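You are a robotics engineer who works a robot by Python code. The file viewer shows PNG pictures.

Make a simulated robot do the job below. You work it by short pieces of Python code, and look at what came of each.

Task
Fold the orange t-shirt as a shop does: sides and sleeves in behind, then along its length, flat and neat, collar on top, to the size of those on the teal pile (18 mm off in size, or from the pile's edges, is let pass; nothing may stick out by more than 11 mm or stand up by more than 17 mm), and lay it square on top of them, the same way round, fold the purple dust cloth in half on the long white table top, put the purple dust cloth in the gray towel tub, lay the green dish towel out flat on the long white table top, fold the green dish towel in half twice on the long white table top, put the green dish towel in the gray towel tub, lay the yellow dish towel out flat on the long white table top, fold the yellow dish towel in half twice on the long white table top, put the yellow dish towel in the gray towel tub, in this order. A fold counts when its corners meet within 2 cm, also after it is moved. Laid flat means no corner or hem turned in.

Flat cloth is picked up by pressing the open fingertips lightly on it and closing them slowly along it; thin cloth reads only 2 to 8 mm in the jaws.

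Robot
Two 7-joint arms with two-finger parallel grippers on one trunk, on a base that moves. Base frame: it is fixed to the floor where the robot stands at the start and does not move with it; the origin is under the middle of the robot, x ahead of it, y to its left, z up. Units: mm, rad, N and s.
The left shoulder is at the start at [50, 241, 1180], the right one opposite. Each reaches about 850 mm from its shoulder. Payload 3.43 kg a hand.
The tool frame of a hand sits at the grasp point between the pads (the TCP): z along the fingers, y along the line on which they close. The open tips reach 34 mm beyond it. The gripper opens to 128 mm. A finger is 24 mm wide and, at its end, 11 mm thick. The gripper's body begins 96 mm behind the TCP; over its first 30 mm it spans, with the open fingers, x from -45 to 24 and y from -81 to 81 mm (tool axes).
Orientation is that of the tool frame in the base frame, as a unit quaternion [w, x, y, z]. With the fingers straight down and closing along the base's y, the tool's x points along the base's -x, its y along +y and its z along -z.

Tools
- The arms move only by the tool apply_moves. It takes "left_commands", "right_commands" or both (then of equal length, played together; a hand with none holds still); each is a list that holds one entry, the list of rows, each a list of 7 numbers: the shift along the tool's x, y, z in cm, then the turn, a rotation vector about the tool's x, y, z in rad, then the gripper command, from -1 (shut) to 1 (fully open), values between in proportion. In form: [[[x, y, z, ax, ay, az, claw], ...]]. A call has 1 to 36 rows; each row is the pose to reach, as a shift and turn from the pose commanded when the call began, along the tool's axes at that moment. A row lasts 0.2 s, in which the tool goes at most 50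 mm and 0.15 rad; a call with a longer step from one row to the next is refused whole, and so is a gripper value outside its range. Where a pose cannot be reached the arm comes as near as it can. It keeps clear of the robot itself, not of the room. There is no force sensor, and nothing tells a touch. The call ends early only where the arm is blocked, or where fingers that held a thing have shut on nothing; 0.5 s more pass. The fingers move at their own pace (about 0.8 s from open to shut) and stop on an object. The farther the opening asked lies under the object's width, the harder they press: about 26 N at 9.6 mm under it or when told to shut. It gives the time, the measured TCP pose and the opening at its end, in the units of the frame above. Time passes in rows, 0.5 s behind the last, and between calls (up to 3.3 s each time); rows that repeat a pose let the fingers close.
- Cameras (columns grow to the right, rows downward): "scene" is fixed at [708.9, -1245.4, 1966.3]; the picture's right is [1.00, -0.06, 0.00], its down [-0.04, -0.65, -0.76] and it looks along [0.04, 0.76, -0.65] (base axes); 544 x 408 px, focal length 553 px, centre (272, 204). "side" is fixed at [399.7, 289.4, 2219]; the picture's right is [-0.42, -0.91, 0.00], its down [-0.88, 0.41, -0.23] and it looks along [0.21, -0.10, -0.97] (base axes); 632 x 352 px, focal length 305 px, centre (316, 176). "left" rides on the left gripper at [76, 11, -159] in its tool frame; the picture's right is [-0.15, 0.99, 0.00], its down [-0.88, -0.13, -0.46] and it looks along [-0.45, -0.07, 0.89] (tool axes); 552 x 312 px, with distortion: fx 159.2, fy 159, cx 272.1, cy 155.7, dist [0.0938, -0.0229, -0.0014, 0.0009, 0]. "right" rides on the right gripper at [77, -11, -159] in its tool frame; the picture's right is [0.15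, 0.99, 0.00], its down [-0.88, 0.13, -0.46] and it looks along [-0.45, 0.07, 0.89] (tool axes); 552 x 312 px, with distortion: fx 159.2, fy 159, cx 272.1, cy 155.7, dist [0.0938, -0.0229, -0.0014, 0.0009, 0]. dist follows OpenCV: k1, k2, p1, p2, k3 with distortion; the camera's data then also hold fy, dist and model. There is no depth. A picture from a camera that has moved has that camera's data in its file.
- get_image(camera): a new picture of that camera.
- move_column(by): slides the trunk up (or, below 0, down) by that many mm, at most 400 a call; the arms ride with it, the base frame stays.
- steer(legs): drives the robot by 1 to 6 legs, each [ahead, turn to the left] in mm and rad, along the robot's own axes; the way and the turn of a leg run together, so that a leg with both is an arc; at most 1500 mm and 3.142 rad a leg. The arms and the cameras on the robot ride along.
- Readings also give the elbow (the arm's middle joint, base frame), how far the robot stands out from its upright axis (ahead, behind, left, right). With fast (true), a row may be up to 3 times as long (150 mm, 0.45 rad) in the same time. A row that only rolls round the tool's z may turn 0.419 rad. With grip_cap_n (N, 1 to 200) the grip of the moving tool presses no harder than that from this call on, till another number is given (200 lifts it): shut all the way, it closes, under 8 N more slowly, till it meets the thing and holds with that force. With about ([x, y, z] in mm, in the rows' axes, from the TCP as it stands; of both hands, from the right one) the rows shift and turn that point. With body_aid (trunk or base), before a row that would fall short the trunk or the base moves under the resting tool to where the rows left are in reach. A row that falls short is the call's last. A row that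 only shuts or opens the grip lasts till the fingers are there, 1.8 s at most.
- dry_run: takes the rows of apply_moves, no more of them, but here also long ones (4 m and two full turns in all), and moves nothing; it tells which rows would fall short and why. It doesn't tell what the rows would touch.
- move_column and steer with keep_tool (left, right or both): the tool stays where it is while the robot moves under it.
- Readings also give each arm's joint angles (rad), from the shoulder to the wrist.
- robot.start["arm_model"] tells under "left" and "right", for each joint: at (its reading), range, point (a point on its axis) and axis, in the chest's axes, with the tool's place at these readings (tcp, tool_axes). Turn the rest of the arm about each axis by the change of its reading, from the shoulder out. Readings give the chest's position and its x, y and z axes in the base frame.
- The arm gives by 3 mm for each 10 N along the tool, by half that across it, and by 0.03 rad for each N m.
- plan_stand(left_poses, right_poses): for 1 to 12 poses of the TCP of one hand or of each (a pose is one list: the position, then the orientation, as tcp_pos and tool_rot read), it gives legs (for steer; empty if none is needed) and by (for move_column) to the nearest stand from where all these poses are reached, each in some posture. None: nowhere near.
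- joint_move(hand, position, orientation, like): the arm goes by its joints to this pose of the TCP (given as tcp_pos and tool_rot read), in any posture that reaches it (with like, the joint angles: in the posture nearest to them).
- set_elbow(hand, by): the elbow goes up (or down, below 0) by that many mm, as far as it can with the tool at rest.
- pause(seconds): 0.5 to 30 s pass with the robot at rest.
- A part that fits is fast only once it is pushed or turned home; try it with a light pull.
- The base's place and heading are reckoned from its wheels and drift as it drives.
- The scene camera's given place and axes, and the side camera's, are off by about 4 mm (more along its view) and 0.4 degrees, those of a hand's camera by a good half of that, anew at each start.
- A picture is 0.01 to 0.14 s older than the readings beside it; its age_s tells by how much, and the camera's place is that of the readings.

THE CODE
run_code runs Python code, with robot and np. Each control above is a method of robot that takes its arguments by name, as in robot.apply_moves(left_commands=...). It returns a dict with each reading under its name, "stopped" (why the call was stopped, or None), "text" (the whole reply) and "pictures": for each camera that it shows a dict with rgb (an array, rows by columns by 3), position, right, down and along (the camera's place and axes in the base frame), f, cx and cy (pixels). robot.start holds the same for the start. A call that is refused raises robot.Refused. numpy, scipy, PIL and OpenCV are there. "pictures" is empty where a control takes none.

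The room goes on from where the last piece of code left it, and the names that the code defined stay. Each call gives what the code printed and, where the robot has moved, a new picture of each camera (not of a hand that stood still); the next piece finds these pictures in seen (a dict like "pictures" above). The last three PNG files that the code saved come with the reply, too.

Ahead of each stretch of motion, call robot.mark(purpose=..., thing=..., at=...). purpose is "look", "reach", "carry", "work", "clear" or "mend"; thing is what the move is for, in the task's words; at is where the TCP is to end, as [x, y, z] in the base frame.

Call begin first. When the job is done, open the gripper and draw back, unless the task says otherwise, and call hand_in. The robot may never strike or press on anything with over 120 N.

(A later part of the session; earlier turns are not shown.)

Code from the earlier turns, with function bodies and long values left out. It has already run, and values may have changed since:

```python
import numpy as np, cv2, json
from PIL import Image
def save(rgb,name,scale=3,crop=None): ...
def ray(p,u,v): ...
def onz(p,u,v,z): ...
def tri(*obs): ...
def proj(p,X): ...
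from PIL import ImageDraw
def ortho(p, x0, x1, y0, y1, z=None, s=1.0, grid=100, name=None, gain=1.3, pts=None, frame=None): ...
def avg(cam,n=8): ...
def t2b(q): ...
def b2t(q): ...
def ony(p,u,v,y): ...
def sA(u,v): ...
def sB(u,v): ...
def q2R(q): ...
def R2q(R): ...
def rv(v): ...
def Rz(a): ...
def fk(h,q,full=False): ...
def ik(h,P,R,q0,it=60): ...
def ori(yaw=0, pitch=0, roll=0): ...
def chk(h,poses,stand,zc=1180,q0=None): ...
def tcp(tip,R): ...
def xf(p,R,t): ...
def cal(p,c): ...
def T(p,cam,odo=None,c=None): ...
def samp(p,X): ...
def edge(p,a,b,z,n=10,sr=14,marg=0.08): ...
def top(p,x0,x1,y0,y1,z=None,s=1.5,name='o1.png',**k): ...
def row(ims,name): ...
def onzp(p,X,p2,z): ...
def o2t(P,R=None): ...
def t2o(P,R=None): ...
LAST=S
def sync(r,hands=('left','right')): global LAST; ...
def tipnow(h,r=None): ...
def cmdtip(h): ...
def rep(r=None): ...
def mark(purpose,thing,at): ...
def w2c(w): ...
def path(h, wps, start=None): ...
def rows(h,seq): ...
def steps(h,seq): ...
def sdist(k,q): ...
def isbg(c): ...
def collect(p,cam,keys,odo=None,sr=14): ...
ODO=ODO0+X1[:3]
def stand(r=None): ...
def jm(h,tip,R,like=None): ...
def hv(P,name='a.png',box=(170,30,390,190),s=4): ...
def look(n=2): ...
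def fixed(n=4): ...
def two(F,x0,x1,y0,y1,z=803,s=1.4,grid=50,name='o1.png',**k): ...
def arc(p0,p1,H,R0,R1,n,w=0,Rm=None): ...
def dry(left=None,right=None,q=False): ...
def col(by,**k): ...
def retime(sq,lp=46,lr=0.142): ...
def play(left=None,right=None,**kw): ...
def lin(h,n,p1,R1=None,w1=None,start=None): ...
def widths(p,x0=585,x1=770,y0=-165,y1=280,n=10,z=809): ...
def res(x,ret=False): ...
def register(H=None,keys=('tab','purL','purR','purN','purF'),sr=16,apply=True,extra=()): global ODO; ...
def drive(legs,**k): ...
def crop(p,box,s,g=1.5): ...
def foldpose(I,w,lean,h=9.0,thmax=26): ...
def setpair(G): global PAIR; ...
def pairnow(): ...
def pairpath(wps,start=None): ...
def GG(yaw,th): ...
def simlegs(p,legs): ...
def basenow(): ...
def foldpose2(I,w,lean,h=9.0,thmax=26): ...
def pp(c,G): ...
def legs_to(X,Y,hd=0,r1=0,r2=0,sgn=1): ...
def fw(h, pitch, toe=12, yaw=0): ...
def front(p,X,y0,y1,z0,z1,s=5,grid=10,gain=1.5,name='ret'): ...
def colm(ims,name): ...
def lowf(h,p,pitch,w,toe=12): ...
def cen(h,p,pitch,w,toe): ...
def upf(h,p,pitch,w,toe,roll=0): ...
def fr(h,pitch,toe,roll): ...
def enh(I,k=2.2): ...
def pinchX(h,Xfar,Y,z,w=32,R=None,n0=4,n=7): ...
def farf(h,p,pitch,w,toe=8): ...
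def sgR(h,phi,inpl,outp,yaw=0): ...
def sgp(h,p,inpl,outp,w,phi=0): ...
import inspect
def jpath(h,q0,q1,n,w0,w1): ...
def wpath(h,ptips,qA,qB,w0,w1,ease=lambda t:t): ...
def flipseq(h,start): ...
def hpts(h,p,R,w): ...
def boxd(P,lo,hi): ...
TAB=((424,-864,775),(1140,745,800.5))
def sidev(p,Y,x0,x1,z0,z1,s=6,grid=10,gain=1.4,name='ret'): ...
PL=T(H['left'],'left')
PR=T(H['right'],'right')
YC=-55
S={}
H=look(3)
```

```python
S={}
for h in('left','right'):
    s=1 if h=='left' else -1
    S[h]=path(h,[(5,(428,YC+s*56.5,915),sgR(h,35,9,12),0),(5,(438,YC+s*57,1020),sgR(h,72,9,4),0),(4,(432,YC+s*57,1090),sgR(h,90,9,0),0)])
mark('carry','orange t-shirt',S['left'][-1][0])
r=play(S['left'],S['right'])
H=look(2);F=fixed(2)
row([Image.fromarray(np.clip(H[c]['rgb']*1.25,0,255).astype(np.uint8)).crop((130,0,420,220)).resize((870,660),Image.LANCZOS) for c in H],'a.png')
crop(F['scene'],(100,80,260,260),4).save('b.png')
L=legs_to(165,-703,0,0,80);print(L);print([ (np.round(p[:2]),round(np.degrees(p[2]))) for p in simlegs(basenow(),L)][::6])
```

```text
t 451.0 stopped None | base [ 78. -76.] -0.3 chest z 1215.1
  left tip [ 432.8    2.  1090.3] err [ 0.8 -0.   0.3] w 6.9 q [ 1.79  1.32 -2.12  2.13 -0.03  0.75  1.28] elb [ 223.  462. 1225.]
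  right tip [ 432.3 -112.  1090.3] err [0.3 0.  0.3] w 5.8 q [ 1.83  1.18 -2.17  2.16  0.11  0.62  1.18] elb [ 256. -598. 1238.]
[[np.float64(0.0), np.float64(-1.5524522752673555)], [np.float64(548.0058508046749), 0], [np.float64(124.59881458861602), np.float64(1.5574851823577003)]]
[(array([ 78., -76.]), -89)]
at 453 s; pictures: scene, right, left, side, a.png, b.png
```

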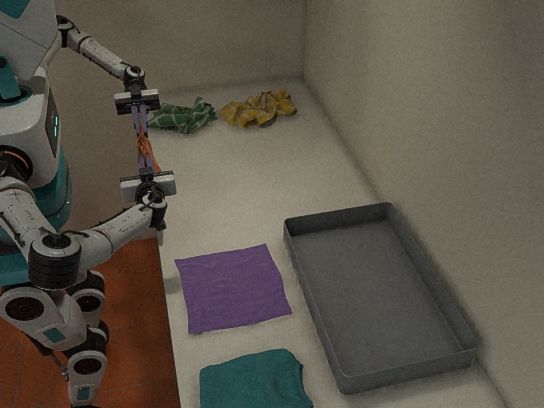

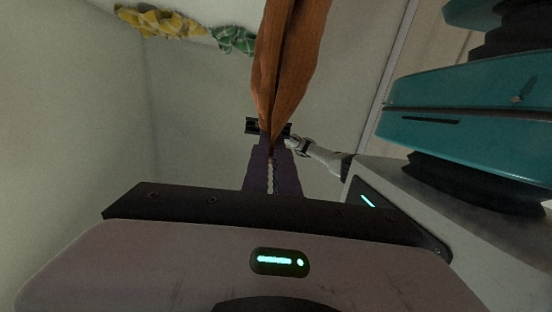

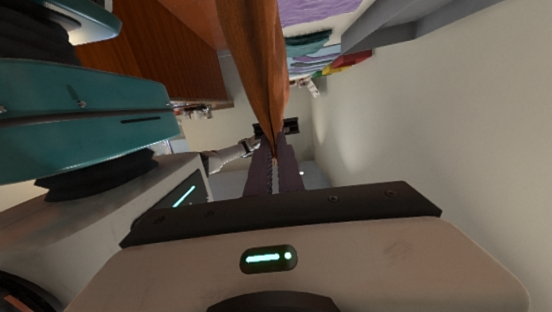

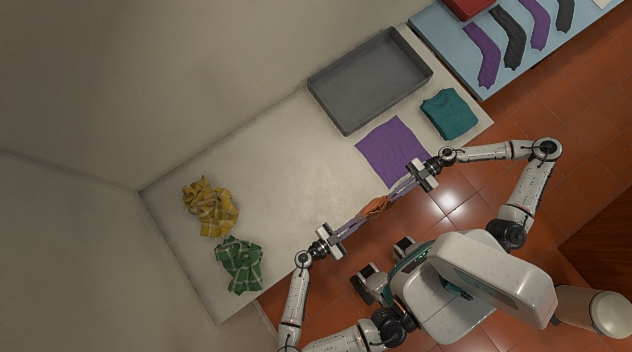

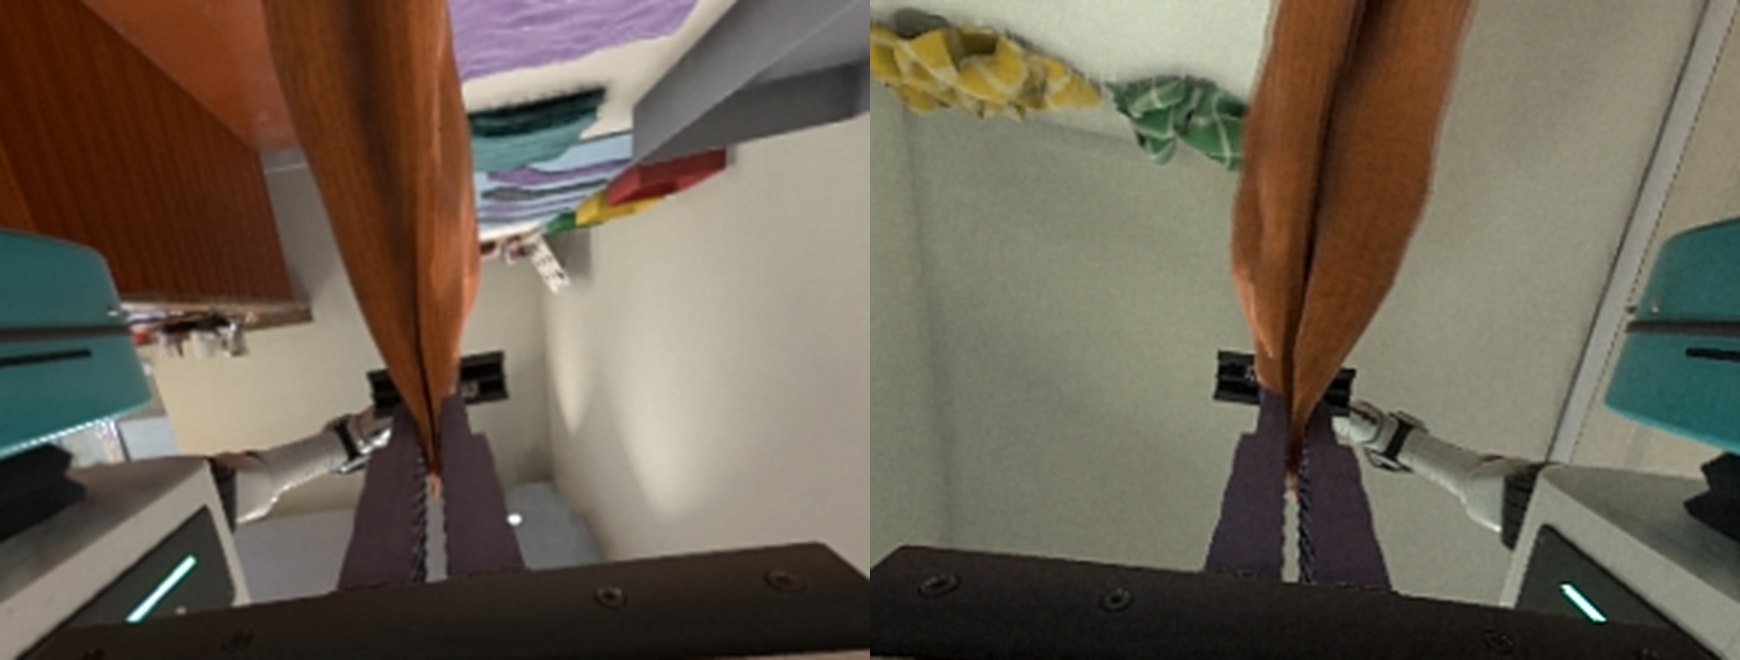

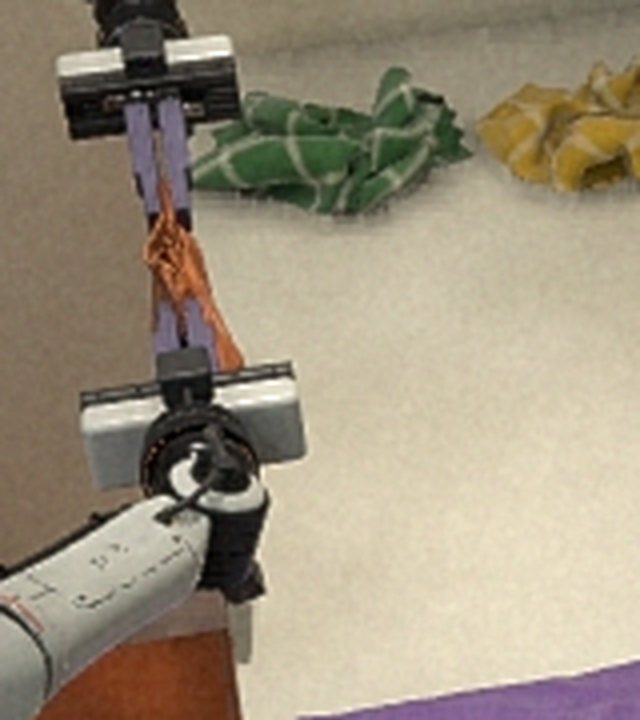

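```python
L=legs_to(165,-712,0,0,80)
mark('carry','orange t-shirt',(520,-634,1090))
r=drive(L)
H=look(3);F=fixed(4)
two(F,400,860,-950,-450,z=828,s=1.6,name='o1.png')
row([Image.fromarray(np.clip(H[c]['rgb']*1.3,0,255).astype(np.uint8)).resize((828,468),Image.LANCZOS) for c in H],'a.png')
```

```text
t 463.5 stopped None | base [ 158. -703.] 0.9 chest z 1215.1
  left tip [ 513.8 -624.1 1089.7] err [0. 0. 0.] w 6.8 q [ 1.79  1.32 -2.12  2.12 -0.03  0.75  1.29] elb [ 298. -167. 1225.]
  right tip [ 514.4 -737.7 1089.8] err [0. 0. 0.] w 5.8 q [ 1.83  1.19 -2.17  2.16  0.11  0.61  1.18] elb [  344. -1226.  1238.]
at 464 s; pictures: scene, right, left, side, o1.png, a.png
```

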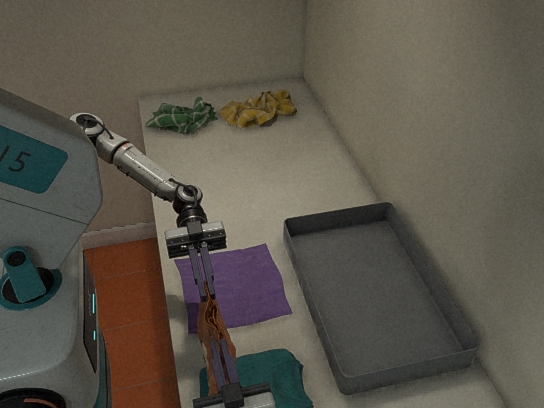

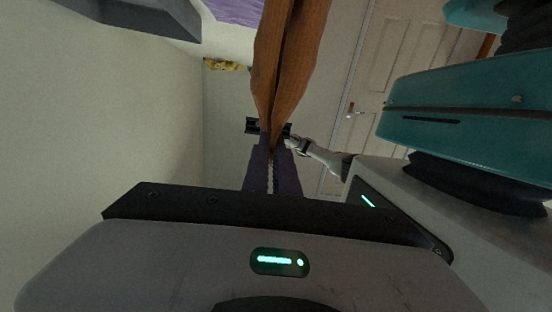

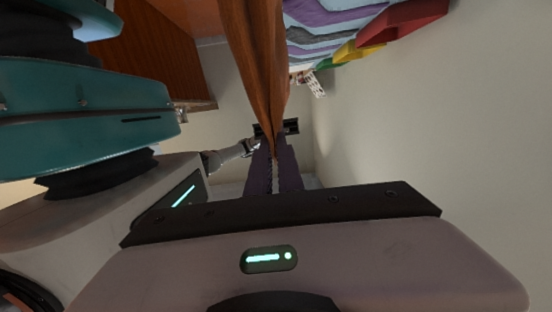

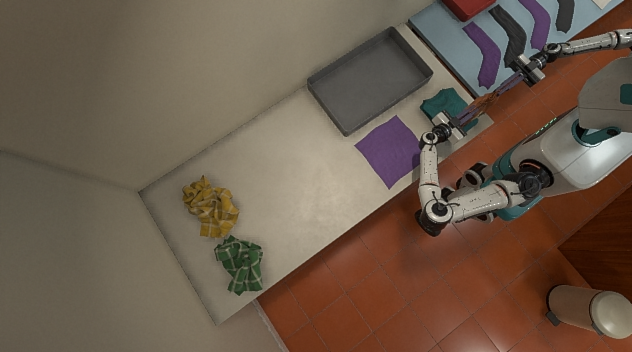

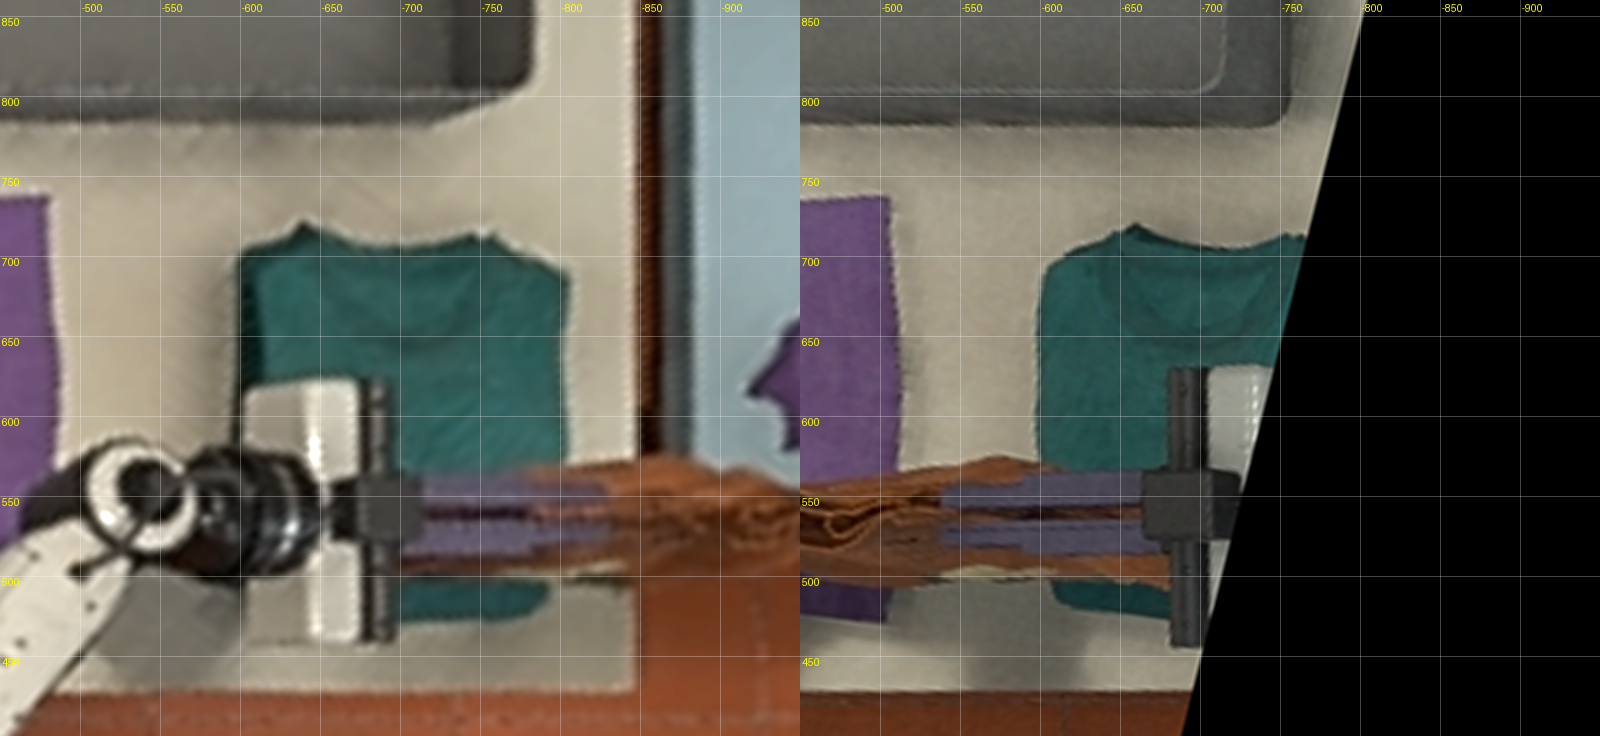

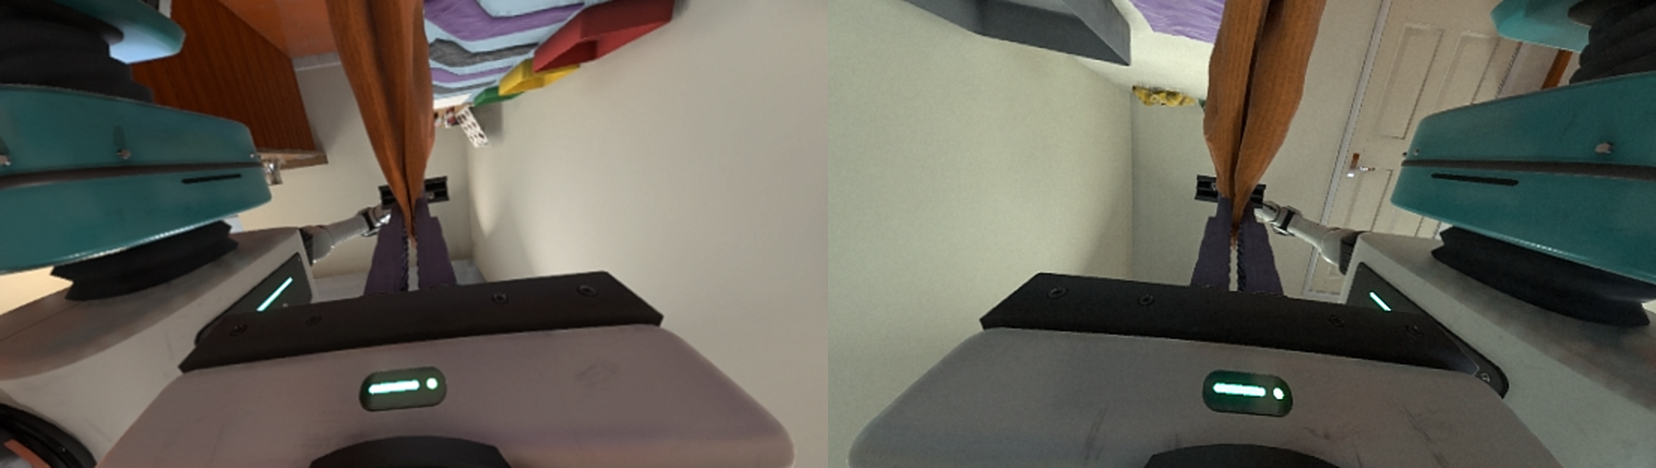

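```python
def overlay(p,box,s=6,g=1.3,hands=('left','right'),odo=None):
    I=crop(p,box,s,g);d=ImageDraw.Draw(I)
    for h in hands:
        P,R=(o2t(LAST[h+'_tcp_pos'],q2R(LAST[h+'_tool_rot'])));w=LAST[h+'_gripper_width']
        polys=[]
        for sg in(-1,1):
            for x in(-12,12): polys.append([[x,sg*w/2,-60],[x,sg*w/2,34],[x,sg*(w/2+11),34],[x,sg*(w/2+11),12]])
        for x in(-45,24): polys.append([[x,-81,-96],[x,81,-96],[x,81,-126],[x,-81,-126],[x,-81,-96]])
        for pl in polys:
            u,v=proj(p,P+np.array(pl)@R.T);d.line(list(zip((u-box[0])*s,(v-box[1])*s)),fill=(0,255,0))
    return I
F=fixed(8)
row([overlay(F['side'],(420,40,560,150),7),overlay(F['scene'],(150,210,290,408),4)],'a.png')
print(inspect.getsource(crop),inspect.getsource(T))
```

```text
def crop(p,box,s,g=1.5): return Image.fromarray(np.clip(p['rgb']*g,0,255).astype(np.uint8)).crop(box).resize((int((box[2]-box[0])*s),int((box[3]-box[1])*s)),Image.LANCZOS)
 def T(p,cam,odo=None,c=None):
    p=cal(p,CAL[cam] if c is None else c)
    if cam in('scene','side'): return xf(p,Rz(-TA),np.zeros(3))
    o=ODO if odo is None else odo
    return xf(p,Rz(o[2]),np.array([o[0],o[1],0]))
at 464 s; pictures: a.png
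```

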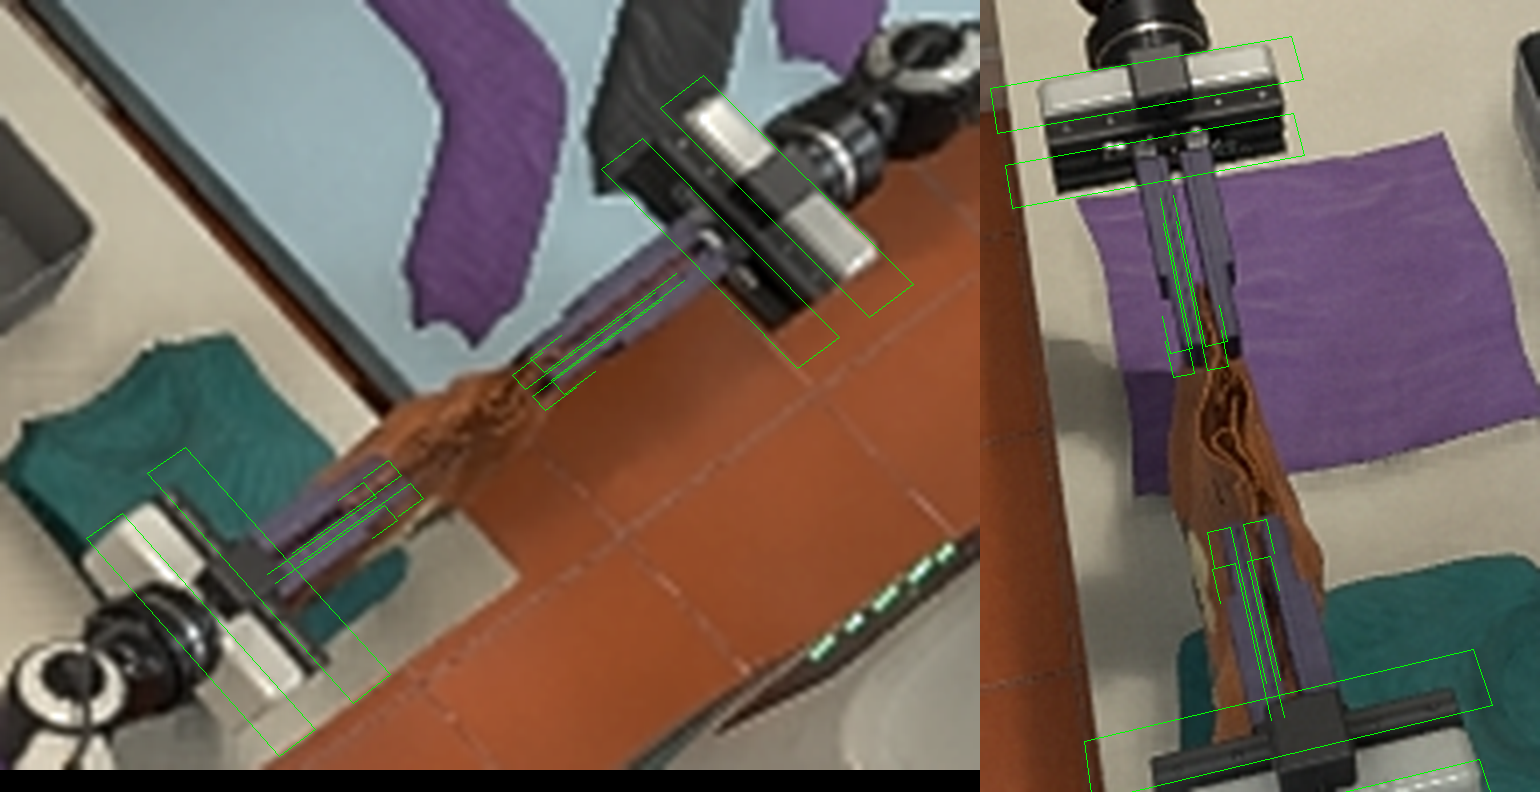

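```python
ODO=ODO+np.array([9,5,0]);rep()
H=look(4);PL=T(H['left'],'left')
ims=[]
for z in(760,800,840):
    ims.append(np.array(top(F['side'],560,1140,-1500,-850,z=z,s=0.9,name='ret',grid=100)).astype(float))
    ims.append(np.array(top(PL,560,1140,-1500,-850,z=z,s=0.9,name='ret',grid=100)).astype(float))
A=np.vstack([np.hstack(ims[0::2]),np.hstack(ims[1::2])]);Image.fromarray(A.astype(np.uint8)).save('a.png')
```

```text
t 463.5 stopped None | base [ 167. -698.] 0.9 chest z 1215.1
  left tip [ 522.8 -619.1 1089.7] err [0. 0. 0.] w 6.8 q [ 1.79  1.32 -2.12  2.12 -0.03  0.75  1.29] elb [ 307. -162. 1225.]
  right tip [ 523.4 -732.7 1089.8] err [0. 0. 0.] w 5.8 q [ 1.83  1.19 -2.17  2.16  0.11  0.61  1.18] elb [  353. -1221.  1238.]
at 464 s; pictures: a.png
```

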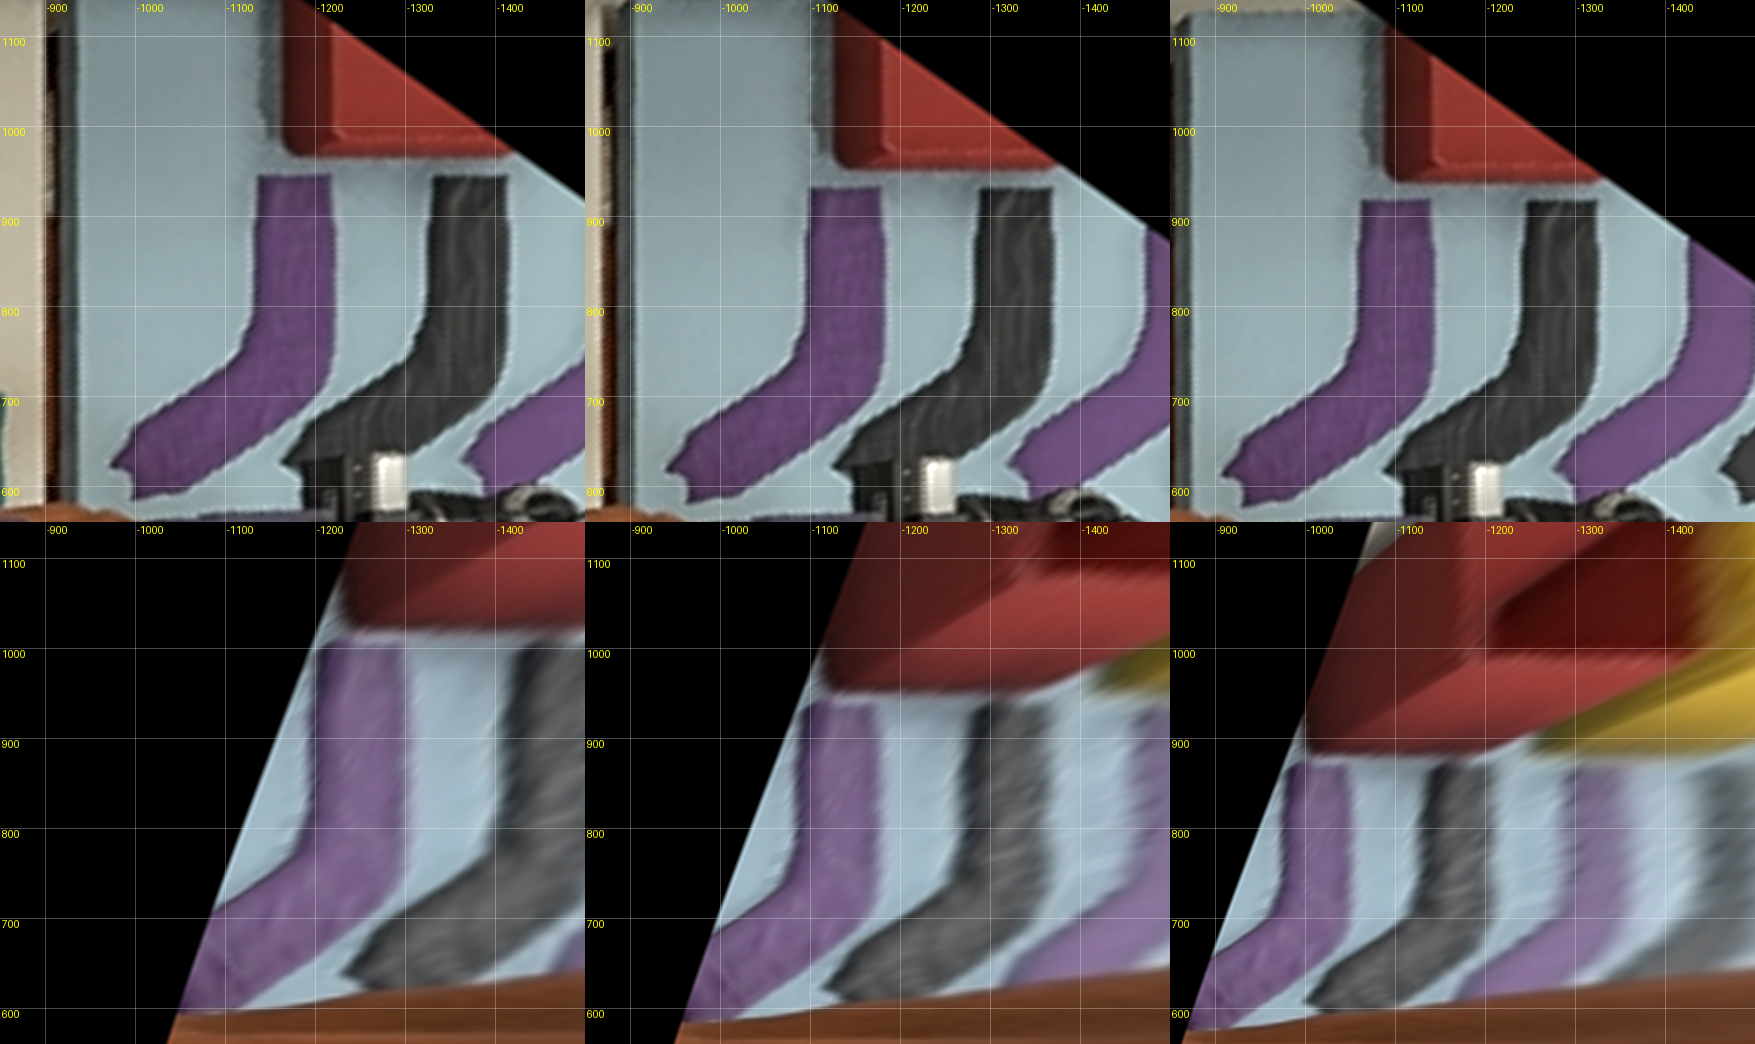

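```python
def pp(X,Yc,z,phi,outp,half=57,yaw=-1.5,inpl=9):
    o={}
    for h in('left','right'):
        s=1 if h=='left' else -1
        o[h]=(np.array([X,Yc,z])+Rz(np.radians(yaw))@np.array([0,s*half,0.]),sgR(h,phi,inpl,outp,yaw),0)
    return o
W=[(4,pp(472,-698,1068,90,0)),(2,pp(465,-700,1047,91,0)),(2,pp(490,-701,1030,98,-2)),(3,pp(556,-702,992,114,-6)),(3,pp(612,-703,938,138,-12))]
W2=[(3,pp(652,-704,890,160,-17)),(3,pp(688,-705,848,180,-22))]
S={h:path(h,[(n,)+w[h] for n,w in W]) for h in('left','right')}
S2={h:path(h,[(n,)+w[h] for n,w in W+W2]) for h in('left','right')}
print(dry(S2['left'],S2['right']),[round(boxd(hpts('left',*x),*TAB)) for x in S2['left']])
mark('carry','orange t-shirt',S2['left'][-1][0])
r=play(S['left'],S['right'])
H=look(3);F=fixed(4)
two(F,400,860,-950,-450,z=840,s=1.6,name='o1.png')
row([Image.fromarray(np.clip(H[c]['rgb']*1.3,0,255).astype(np.uint8)).resize((828,468),Image.LANCZOS) for c in H],'a.png')
```

```text
left steps (np.float64(26.7), 0.152) right steps (np.float64(26.7), 0.152) every row is in reach
True [215, 210, 203, 196, 186, 174, 164, 153, 141, 128, 115, 103, 92, 84, 79, 65, 52, 39, 27, 18]
t 467.5 stopped None | base [ 167. -698.] 0.9 chest z 1215.3
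  left tip [ 614.  -646.7  938.1] err [ 0.5 -0.6  0.1] w 6.8 q [ 1.52  0.84 -2.2   1.6   0.24  0.81  1.74] elb [ 431. -235. 1193.]
  right tip [ 610.3 -759.5  937.9] err [-0.2  0.5 -0.1] w 5.8 q [ 1.52  0.93 -2.2   1.68  0.25  0.74  1.71] elb [  421. -1178.  1193.]
at 468 s; pictures: scene, right, left, side, o1.png, a.png
```

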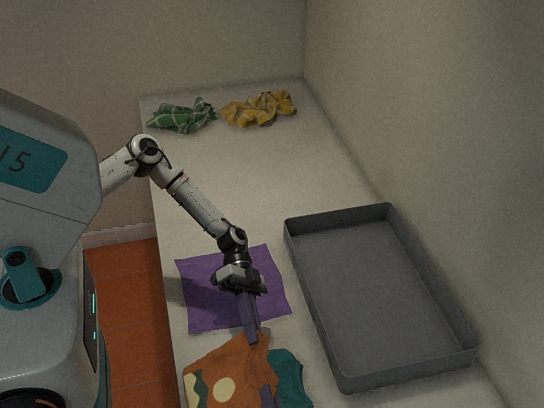

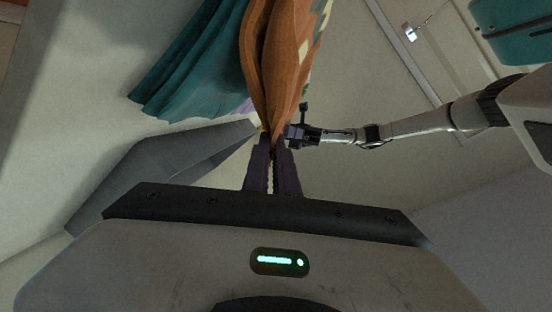

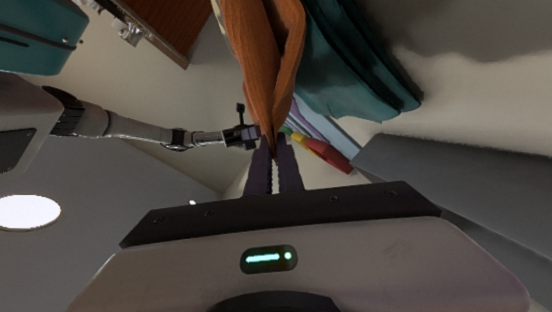

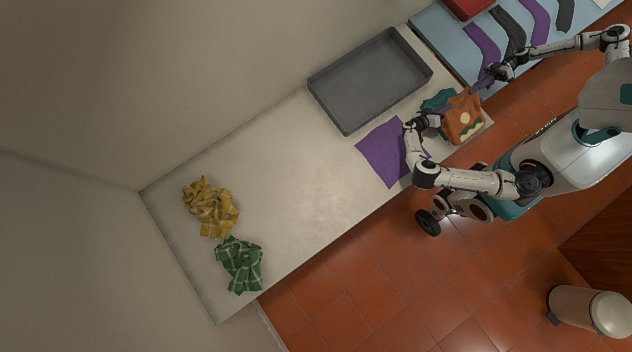

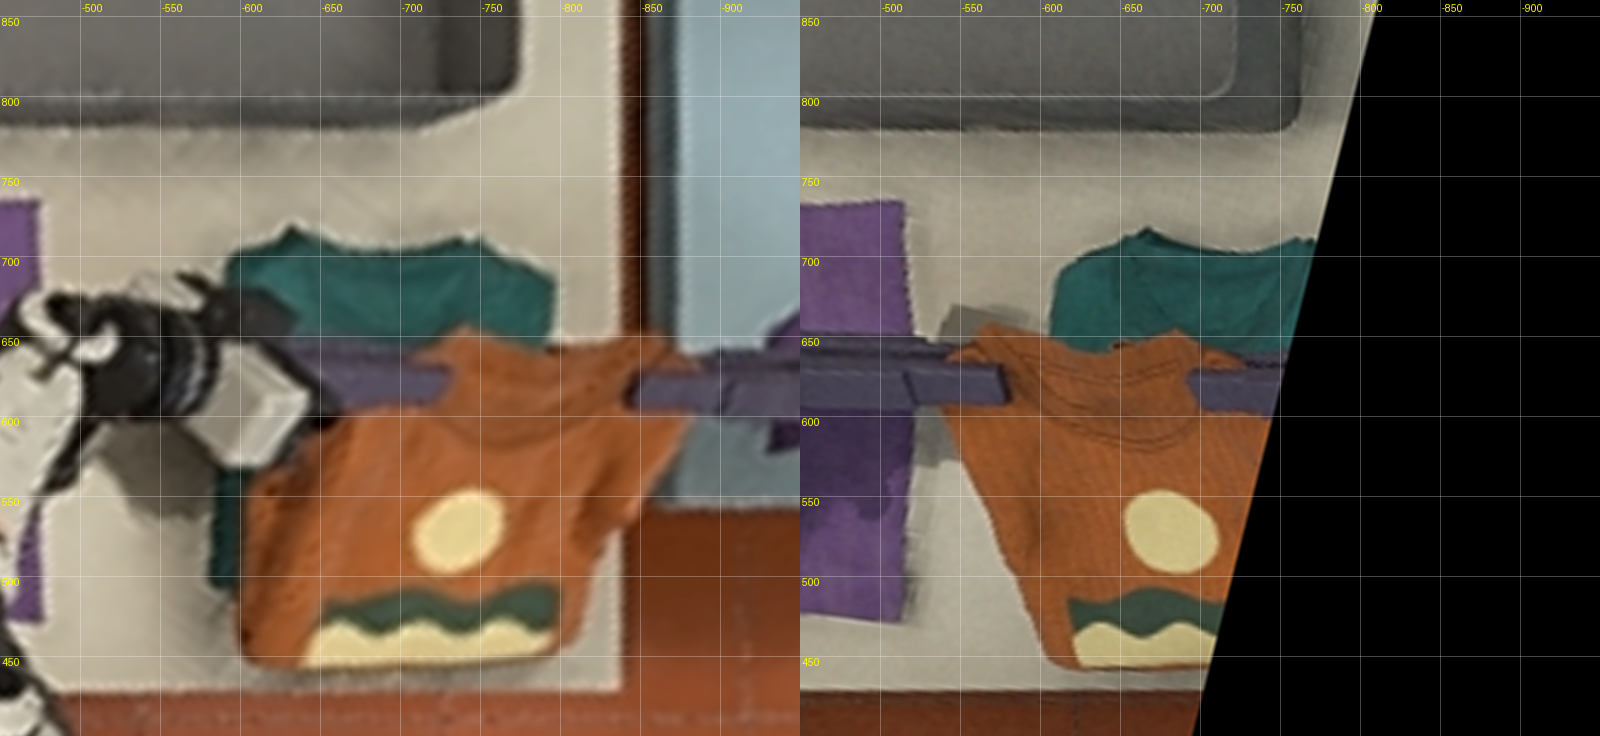

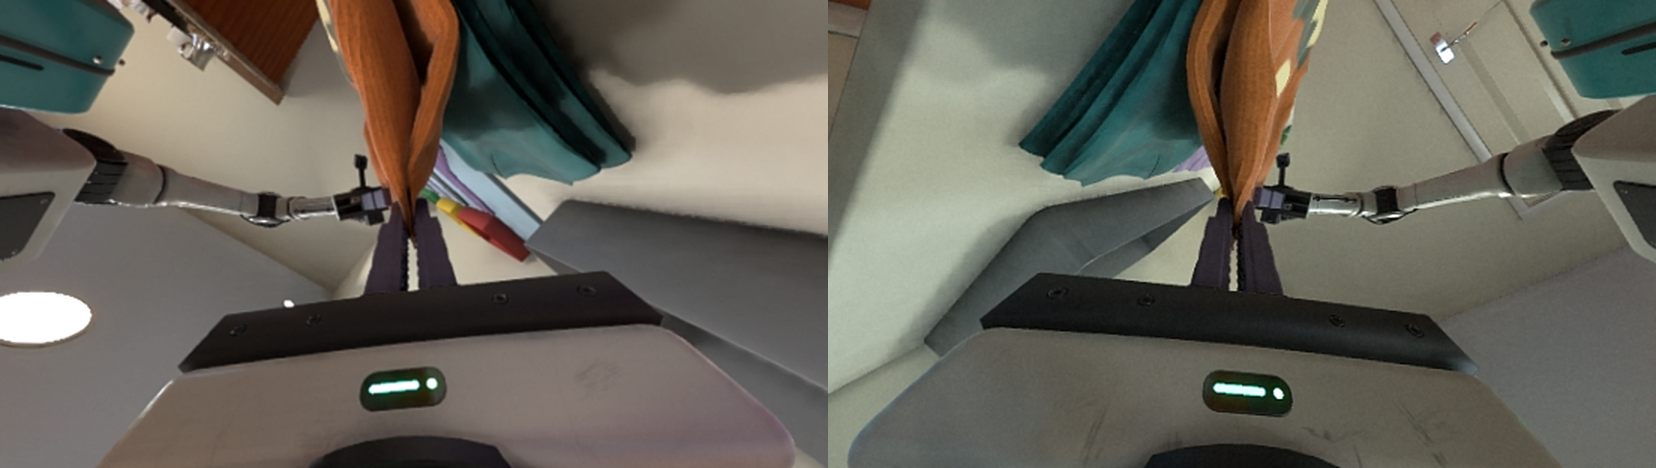

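```python
PL=T(H['left'],'left');PR=T(H['right'],'right')
ims=[top(P,560,800,-860,-560,z=z,s=2.6,name='ret',grid=20,gain=2) if 'gain' in inspect.signature(ortho).parameters else top(P,560,800,-860,-560,z=z,s=2.6,name='ret',grid=20) for z in(803,826) for P in(PL,PR)]
A=np.vstack([np.hstack([np.array(i) for i in ims[:2]]),np.hstack([np.array(i) for i in ims[2:]])]);Image.fromarray(A).save('a.png')
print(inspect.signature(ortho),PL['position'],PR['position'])
```

```text
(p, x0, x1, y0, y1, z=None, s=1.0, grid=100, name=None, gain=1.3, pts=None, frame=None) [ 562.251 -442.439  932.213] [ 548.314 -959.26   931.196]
at 468 s; pictures: a.png
```

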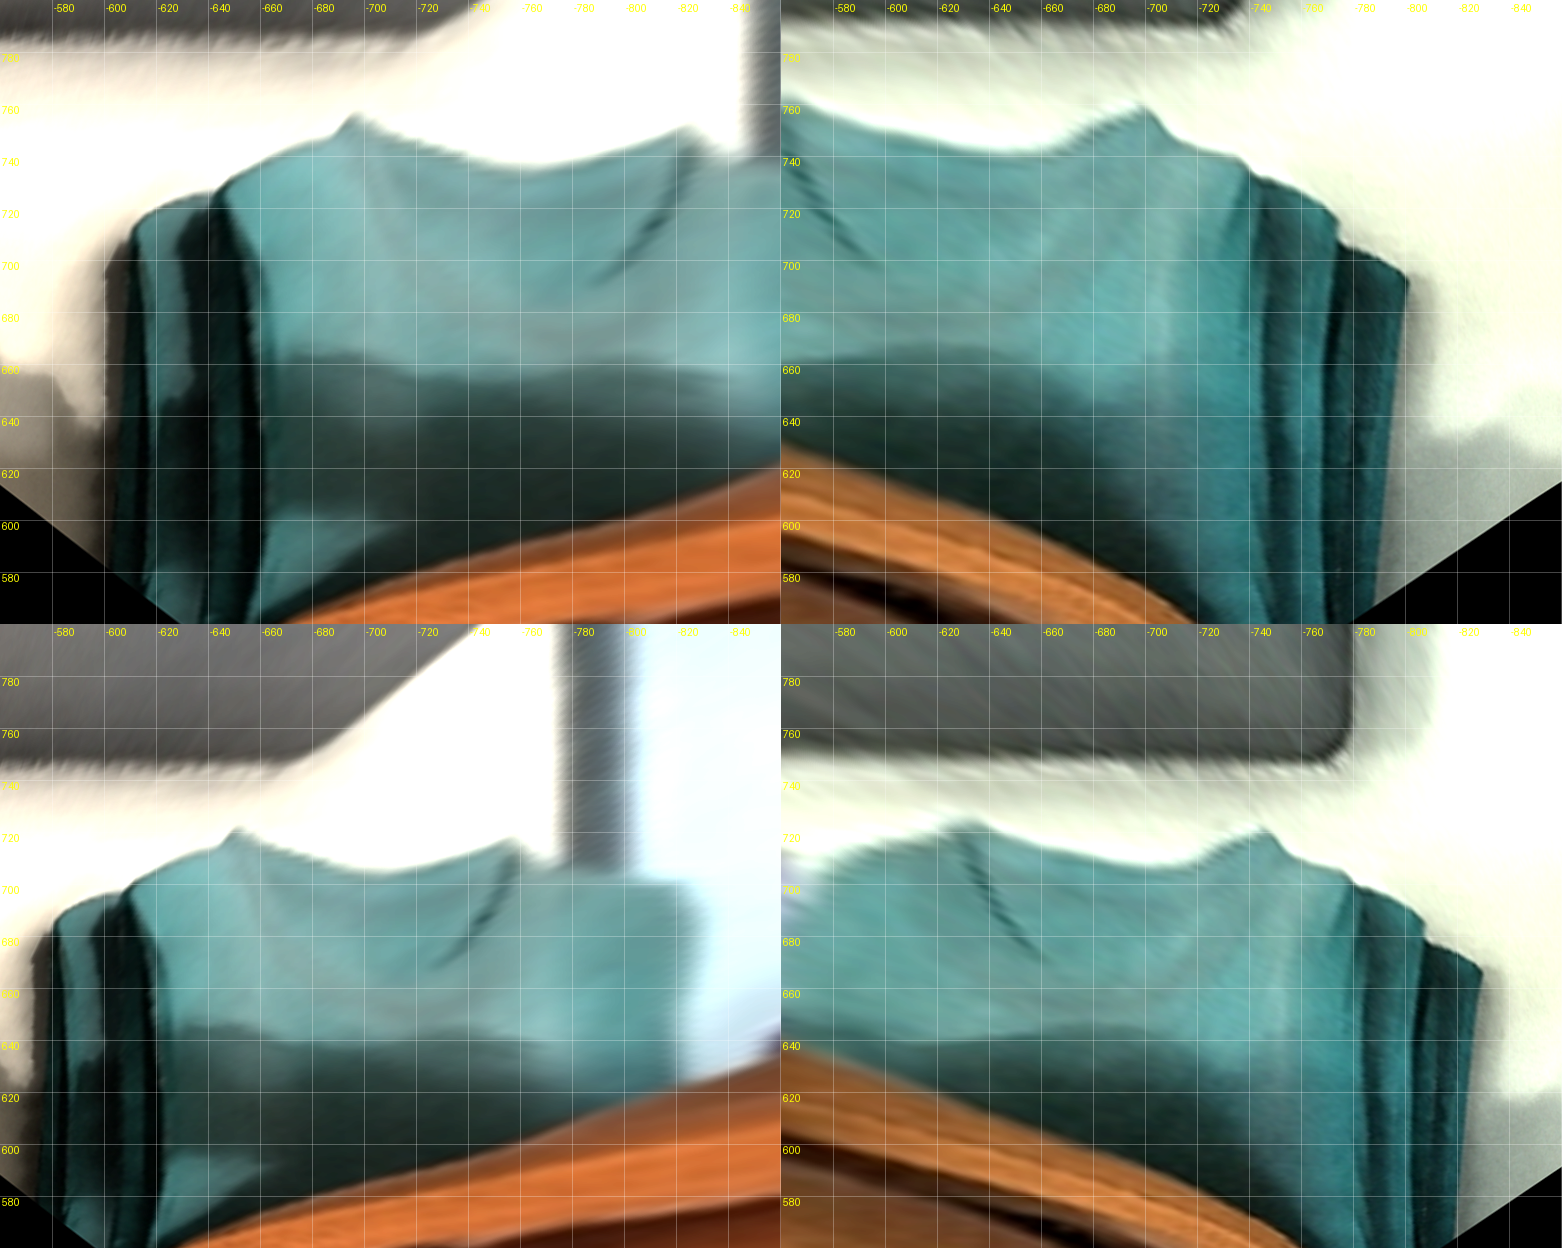

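```python
W=[(3,pp(652,-701,918,148,-14)),(3,pp(679,-700,882,164,-18)),(4,pp(689,-699,847,180,-21))]
S={h:path(h,[(n,)+w[h] for n,w in W]) for h in('left','right')}
mark('carry','orange t-shirt',S['left'][-1][0])
r=play(S['left'],S['right'])
H=look(3);F=fixed(4)
two(F,400,860,-950,-450,z=850,s=1.6,name='o1.png')
row([Image.fromarray(np.clip(H[c]['rgb']*1.3,0,255).astype(np.uint8)).crop((110,0,440,200)).resize((990,600),Image.LANCZOS) for c in H],'a.png')
```

```text
t 470.4 stopped None | base [ 167. -698.] 0.9 chest z 1215.0
  left tip [ 690.3 -642.   847.7] err [-0.2  0.   0.7] w 6.8 q [ 1.28  0.36 -2.2   0.63  0.17  1.35  2.59] elb [ 496. -364. 1117.]
  right tip [ 686.6 -755.5  847.3] err [-0.9  0.5  0.3] w 5.7 q [ 1.31  0.46 -2.2   0.83  0.19  1.2   2.57] elb [  494. -1063.  1130.]
at 476 s; pictures: scene, right, left, side, o1.png, a.png
```

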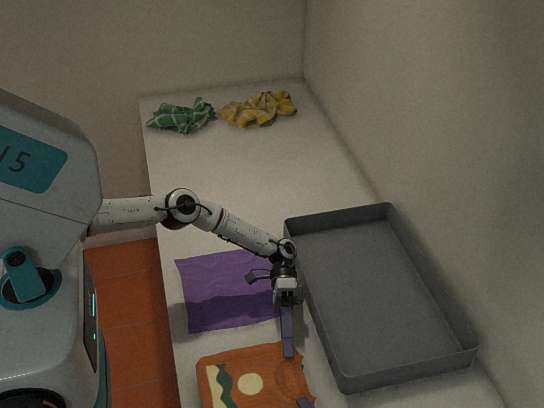

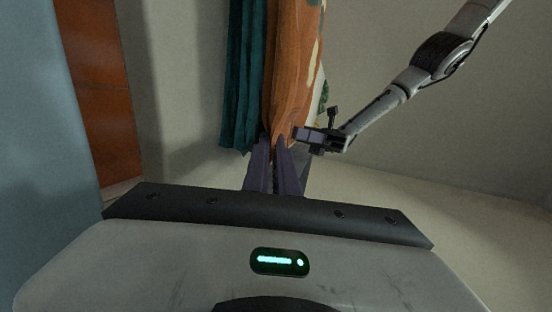

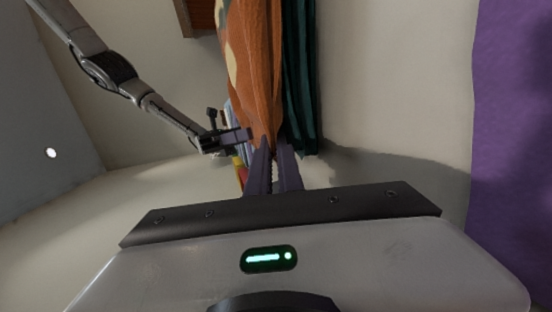

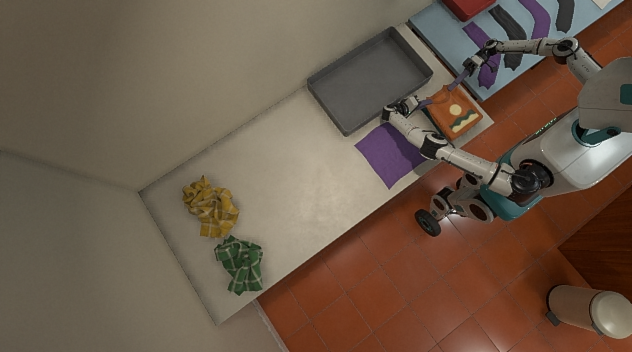

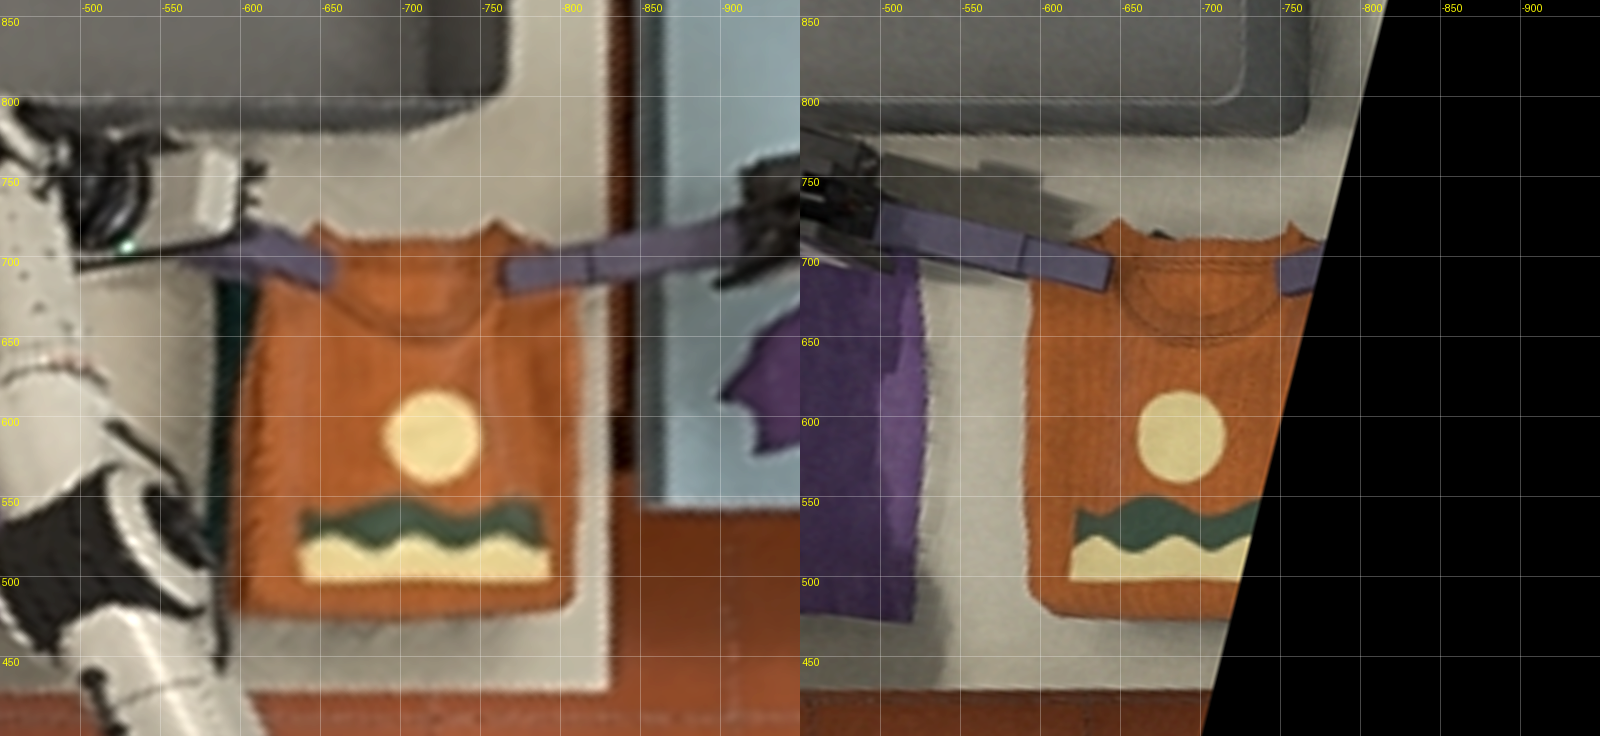

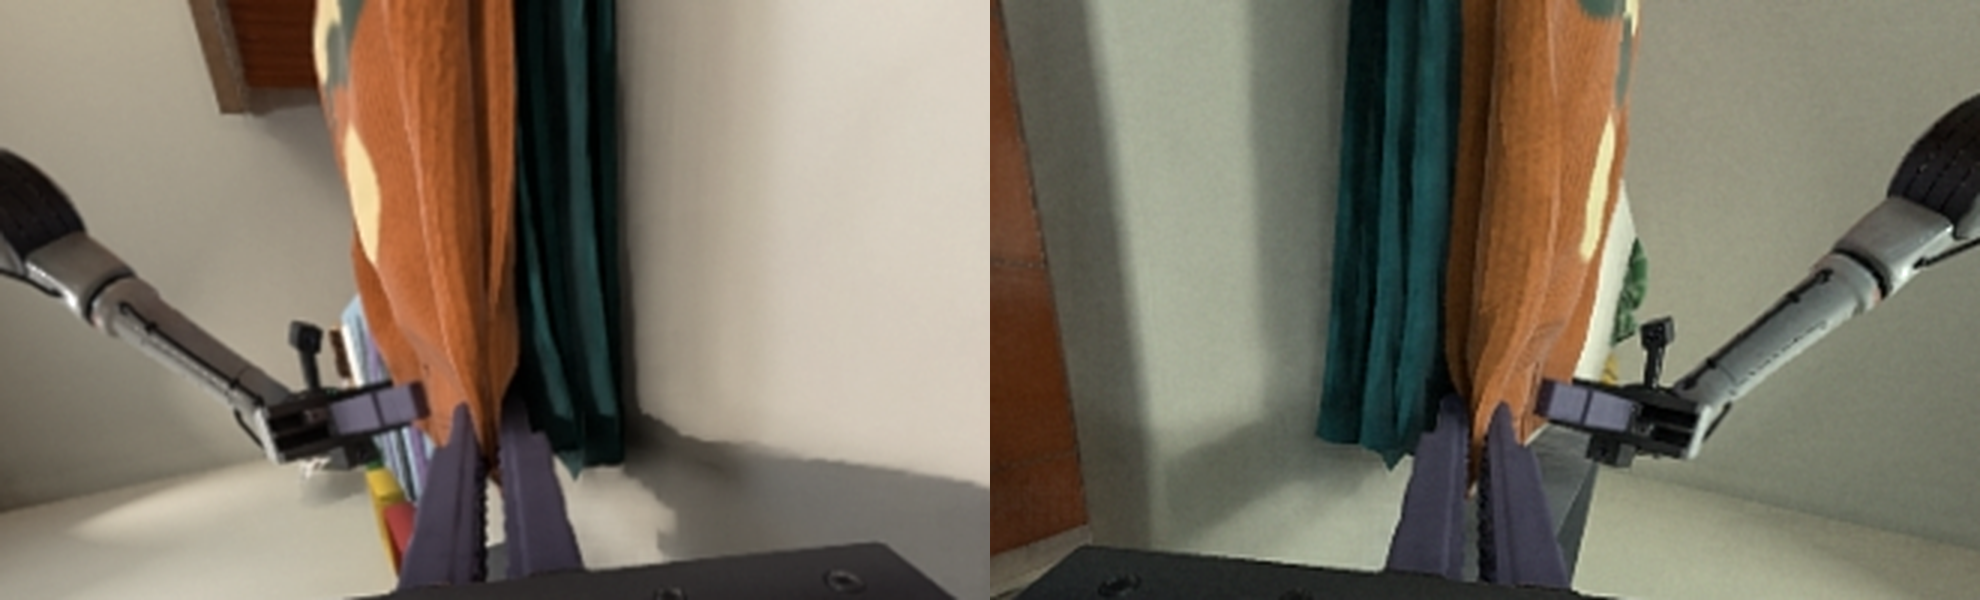

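```python
def lp(h,X,Yc,half,z,outp,w,phi=180,inpl=9,yaw=-1.5):
    s=1 if h=='left' else -1;R=sgR(h,phi,inpl,outp,yaw);up=R[:,1]*np.sign(R[2,1])
    return (np.array([X,Yc,z])+Rz(np.radians(yaw))@np.array([0,s*half,0.])+up*w/2,R,w)
S={}
for h in('left','right'):
    S[h]=path(h,[(1,)+lp(h,689,-699,57,844,-21,12),(3,)+lp(h,689,-699,57,843,-20,40),(6,)+lp(h,693,-699,112,842,-16,60),(5,)+lp(h,672,-699,140,860,-14,110)])
    print([round(boxd(hpts(h,*x),*TAB)) for x in S[h]],[round(boxd(hpts(h,*x),(788,-737,800),(1114,-210,882))) for x in S[h]])
mark('clear','orange t-shirt',S['left'][-1][0])
r=play(S['left'],S['right'])
H=look(3);F=fixed(4)
two(F,400,860,-950,-450,z=855,s=1.6,name='o1.png')
row([Image.fromarray(np.clip(H[c]['rgb']*1.3,0,255).astype(np.uint8)).crop((110,0,440,200)).resize((990,600),Image.LANCZOS) for c in H],'a.png')
```

```text
[17, 21, 24, 27, 27, 27, 26, 25, 25, 26, 31, 37, 44, 49, 48] [17, 20, 23, 24, 23, 22, 20, 18, 16, 16, 19, 26, 32, 37, 39]
[33, 32, 32, 32, 32, 31, 31, 30, 30, 30, 32, 37, 44, 49, 48] [89, 88, 88, 88, 88, 89, 91, 94, 99, 104, 111, 122, 136, 144, 147]
t 480.8 stopped None | base [ 167. -698.] 0.9 chest z 1215.0
  left tip [ 674.3 -572.4  912.8] err [-1.1 -0.  -0.6] w 110.2 q [ 1.35  0.58 -2.15  0.79  0.16  1.48  2.57] elb [ 475. -301. 1145.]
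  right tip [ 667.5 -825.3  913.2] err [-1.2  0.3 -0.2] w 110.1 q [ 1.38  0.69 -2.15  0.98  0.17  1.35  2.55] elb [  466. -1124.  1157.]
at 481 s; pictures: scene, right, left, side, o1.png, a.png
```

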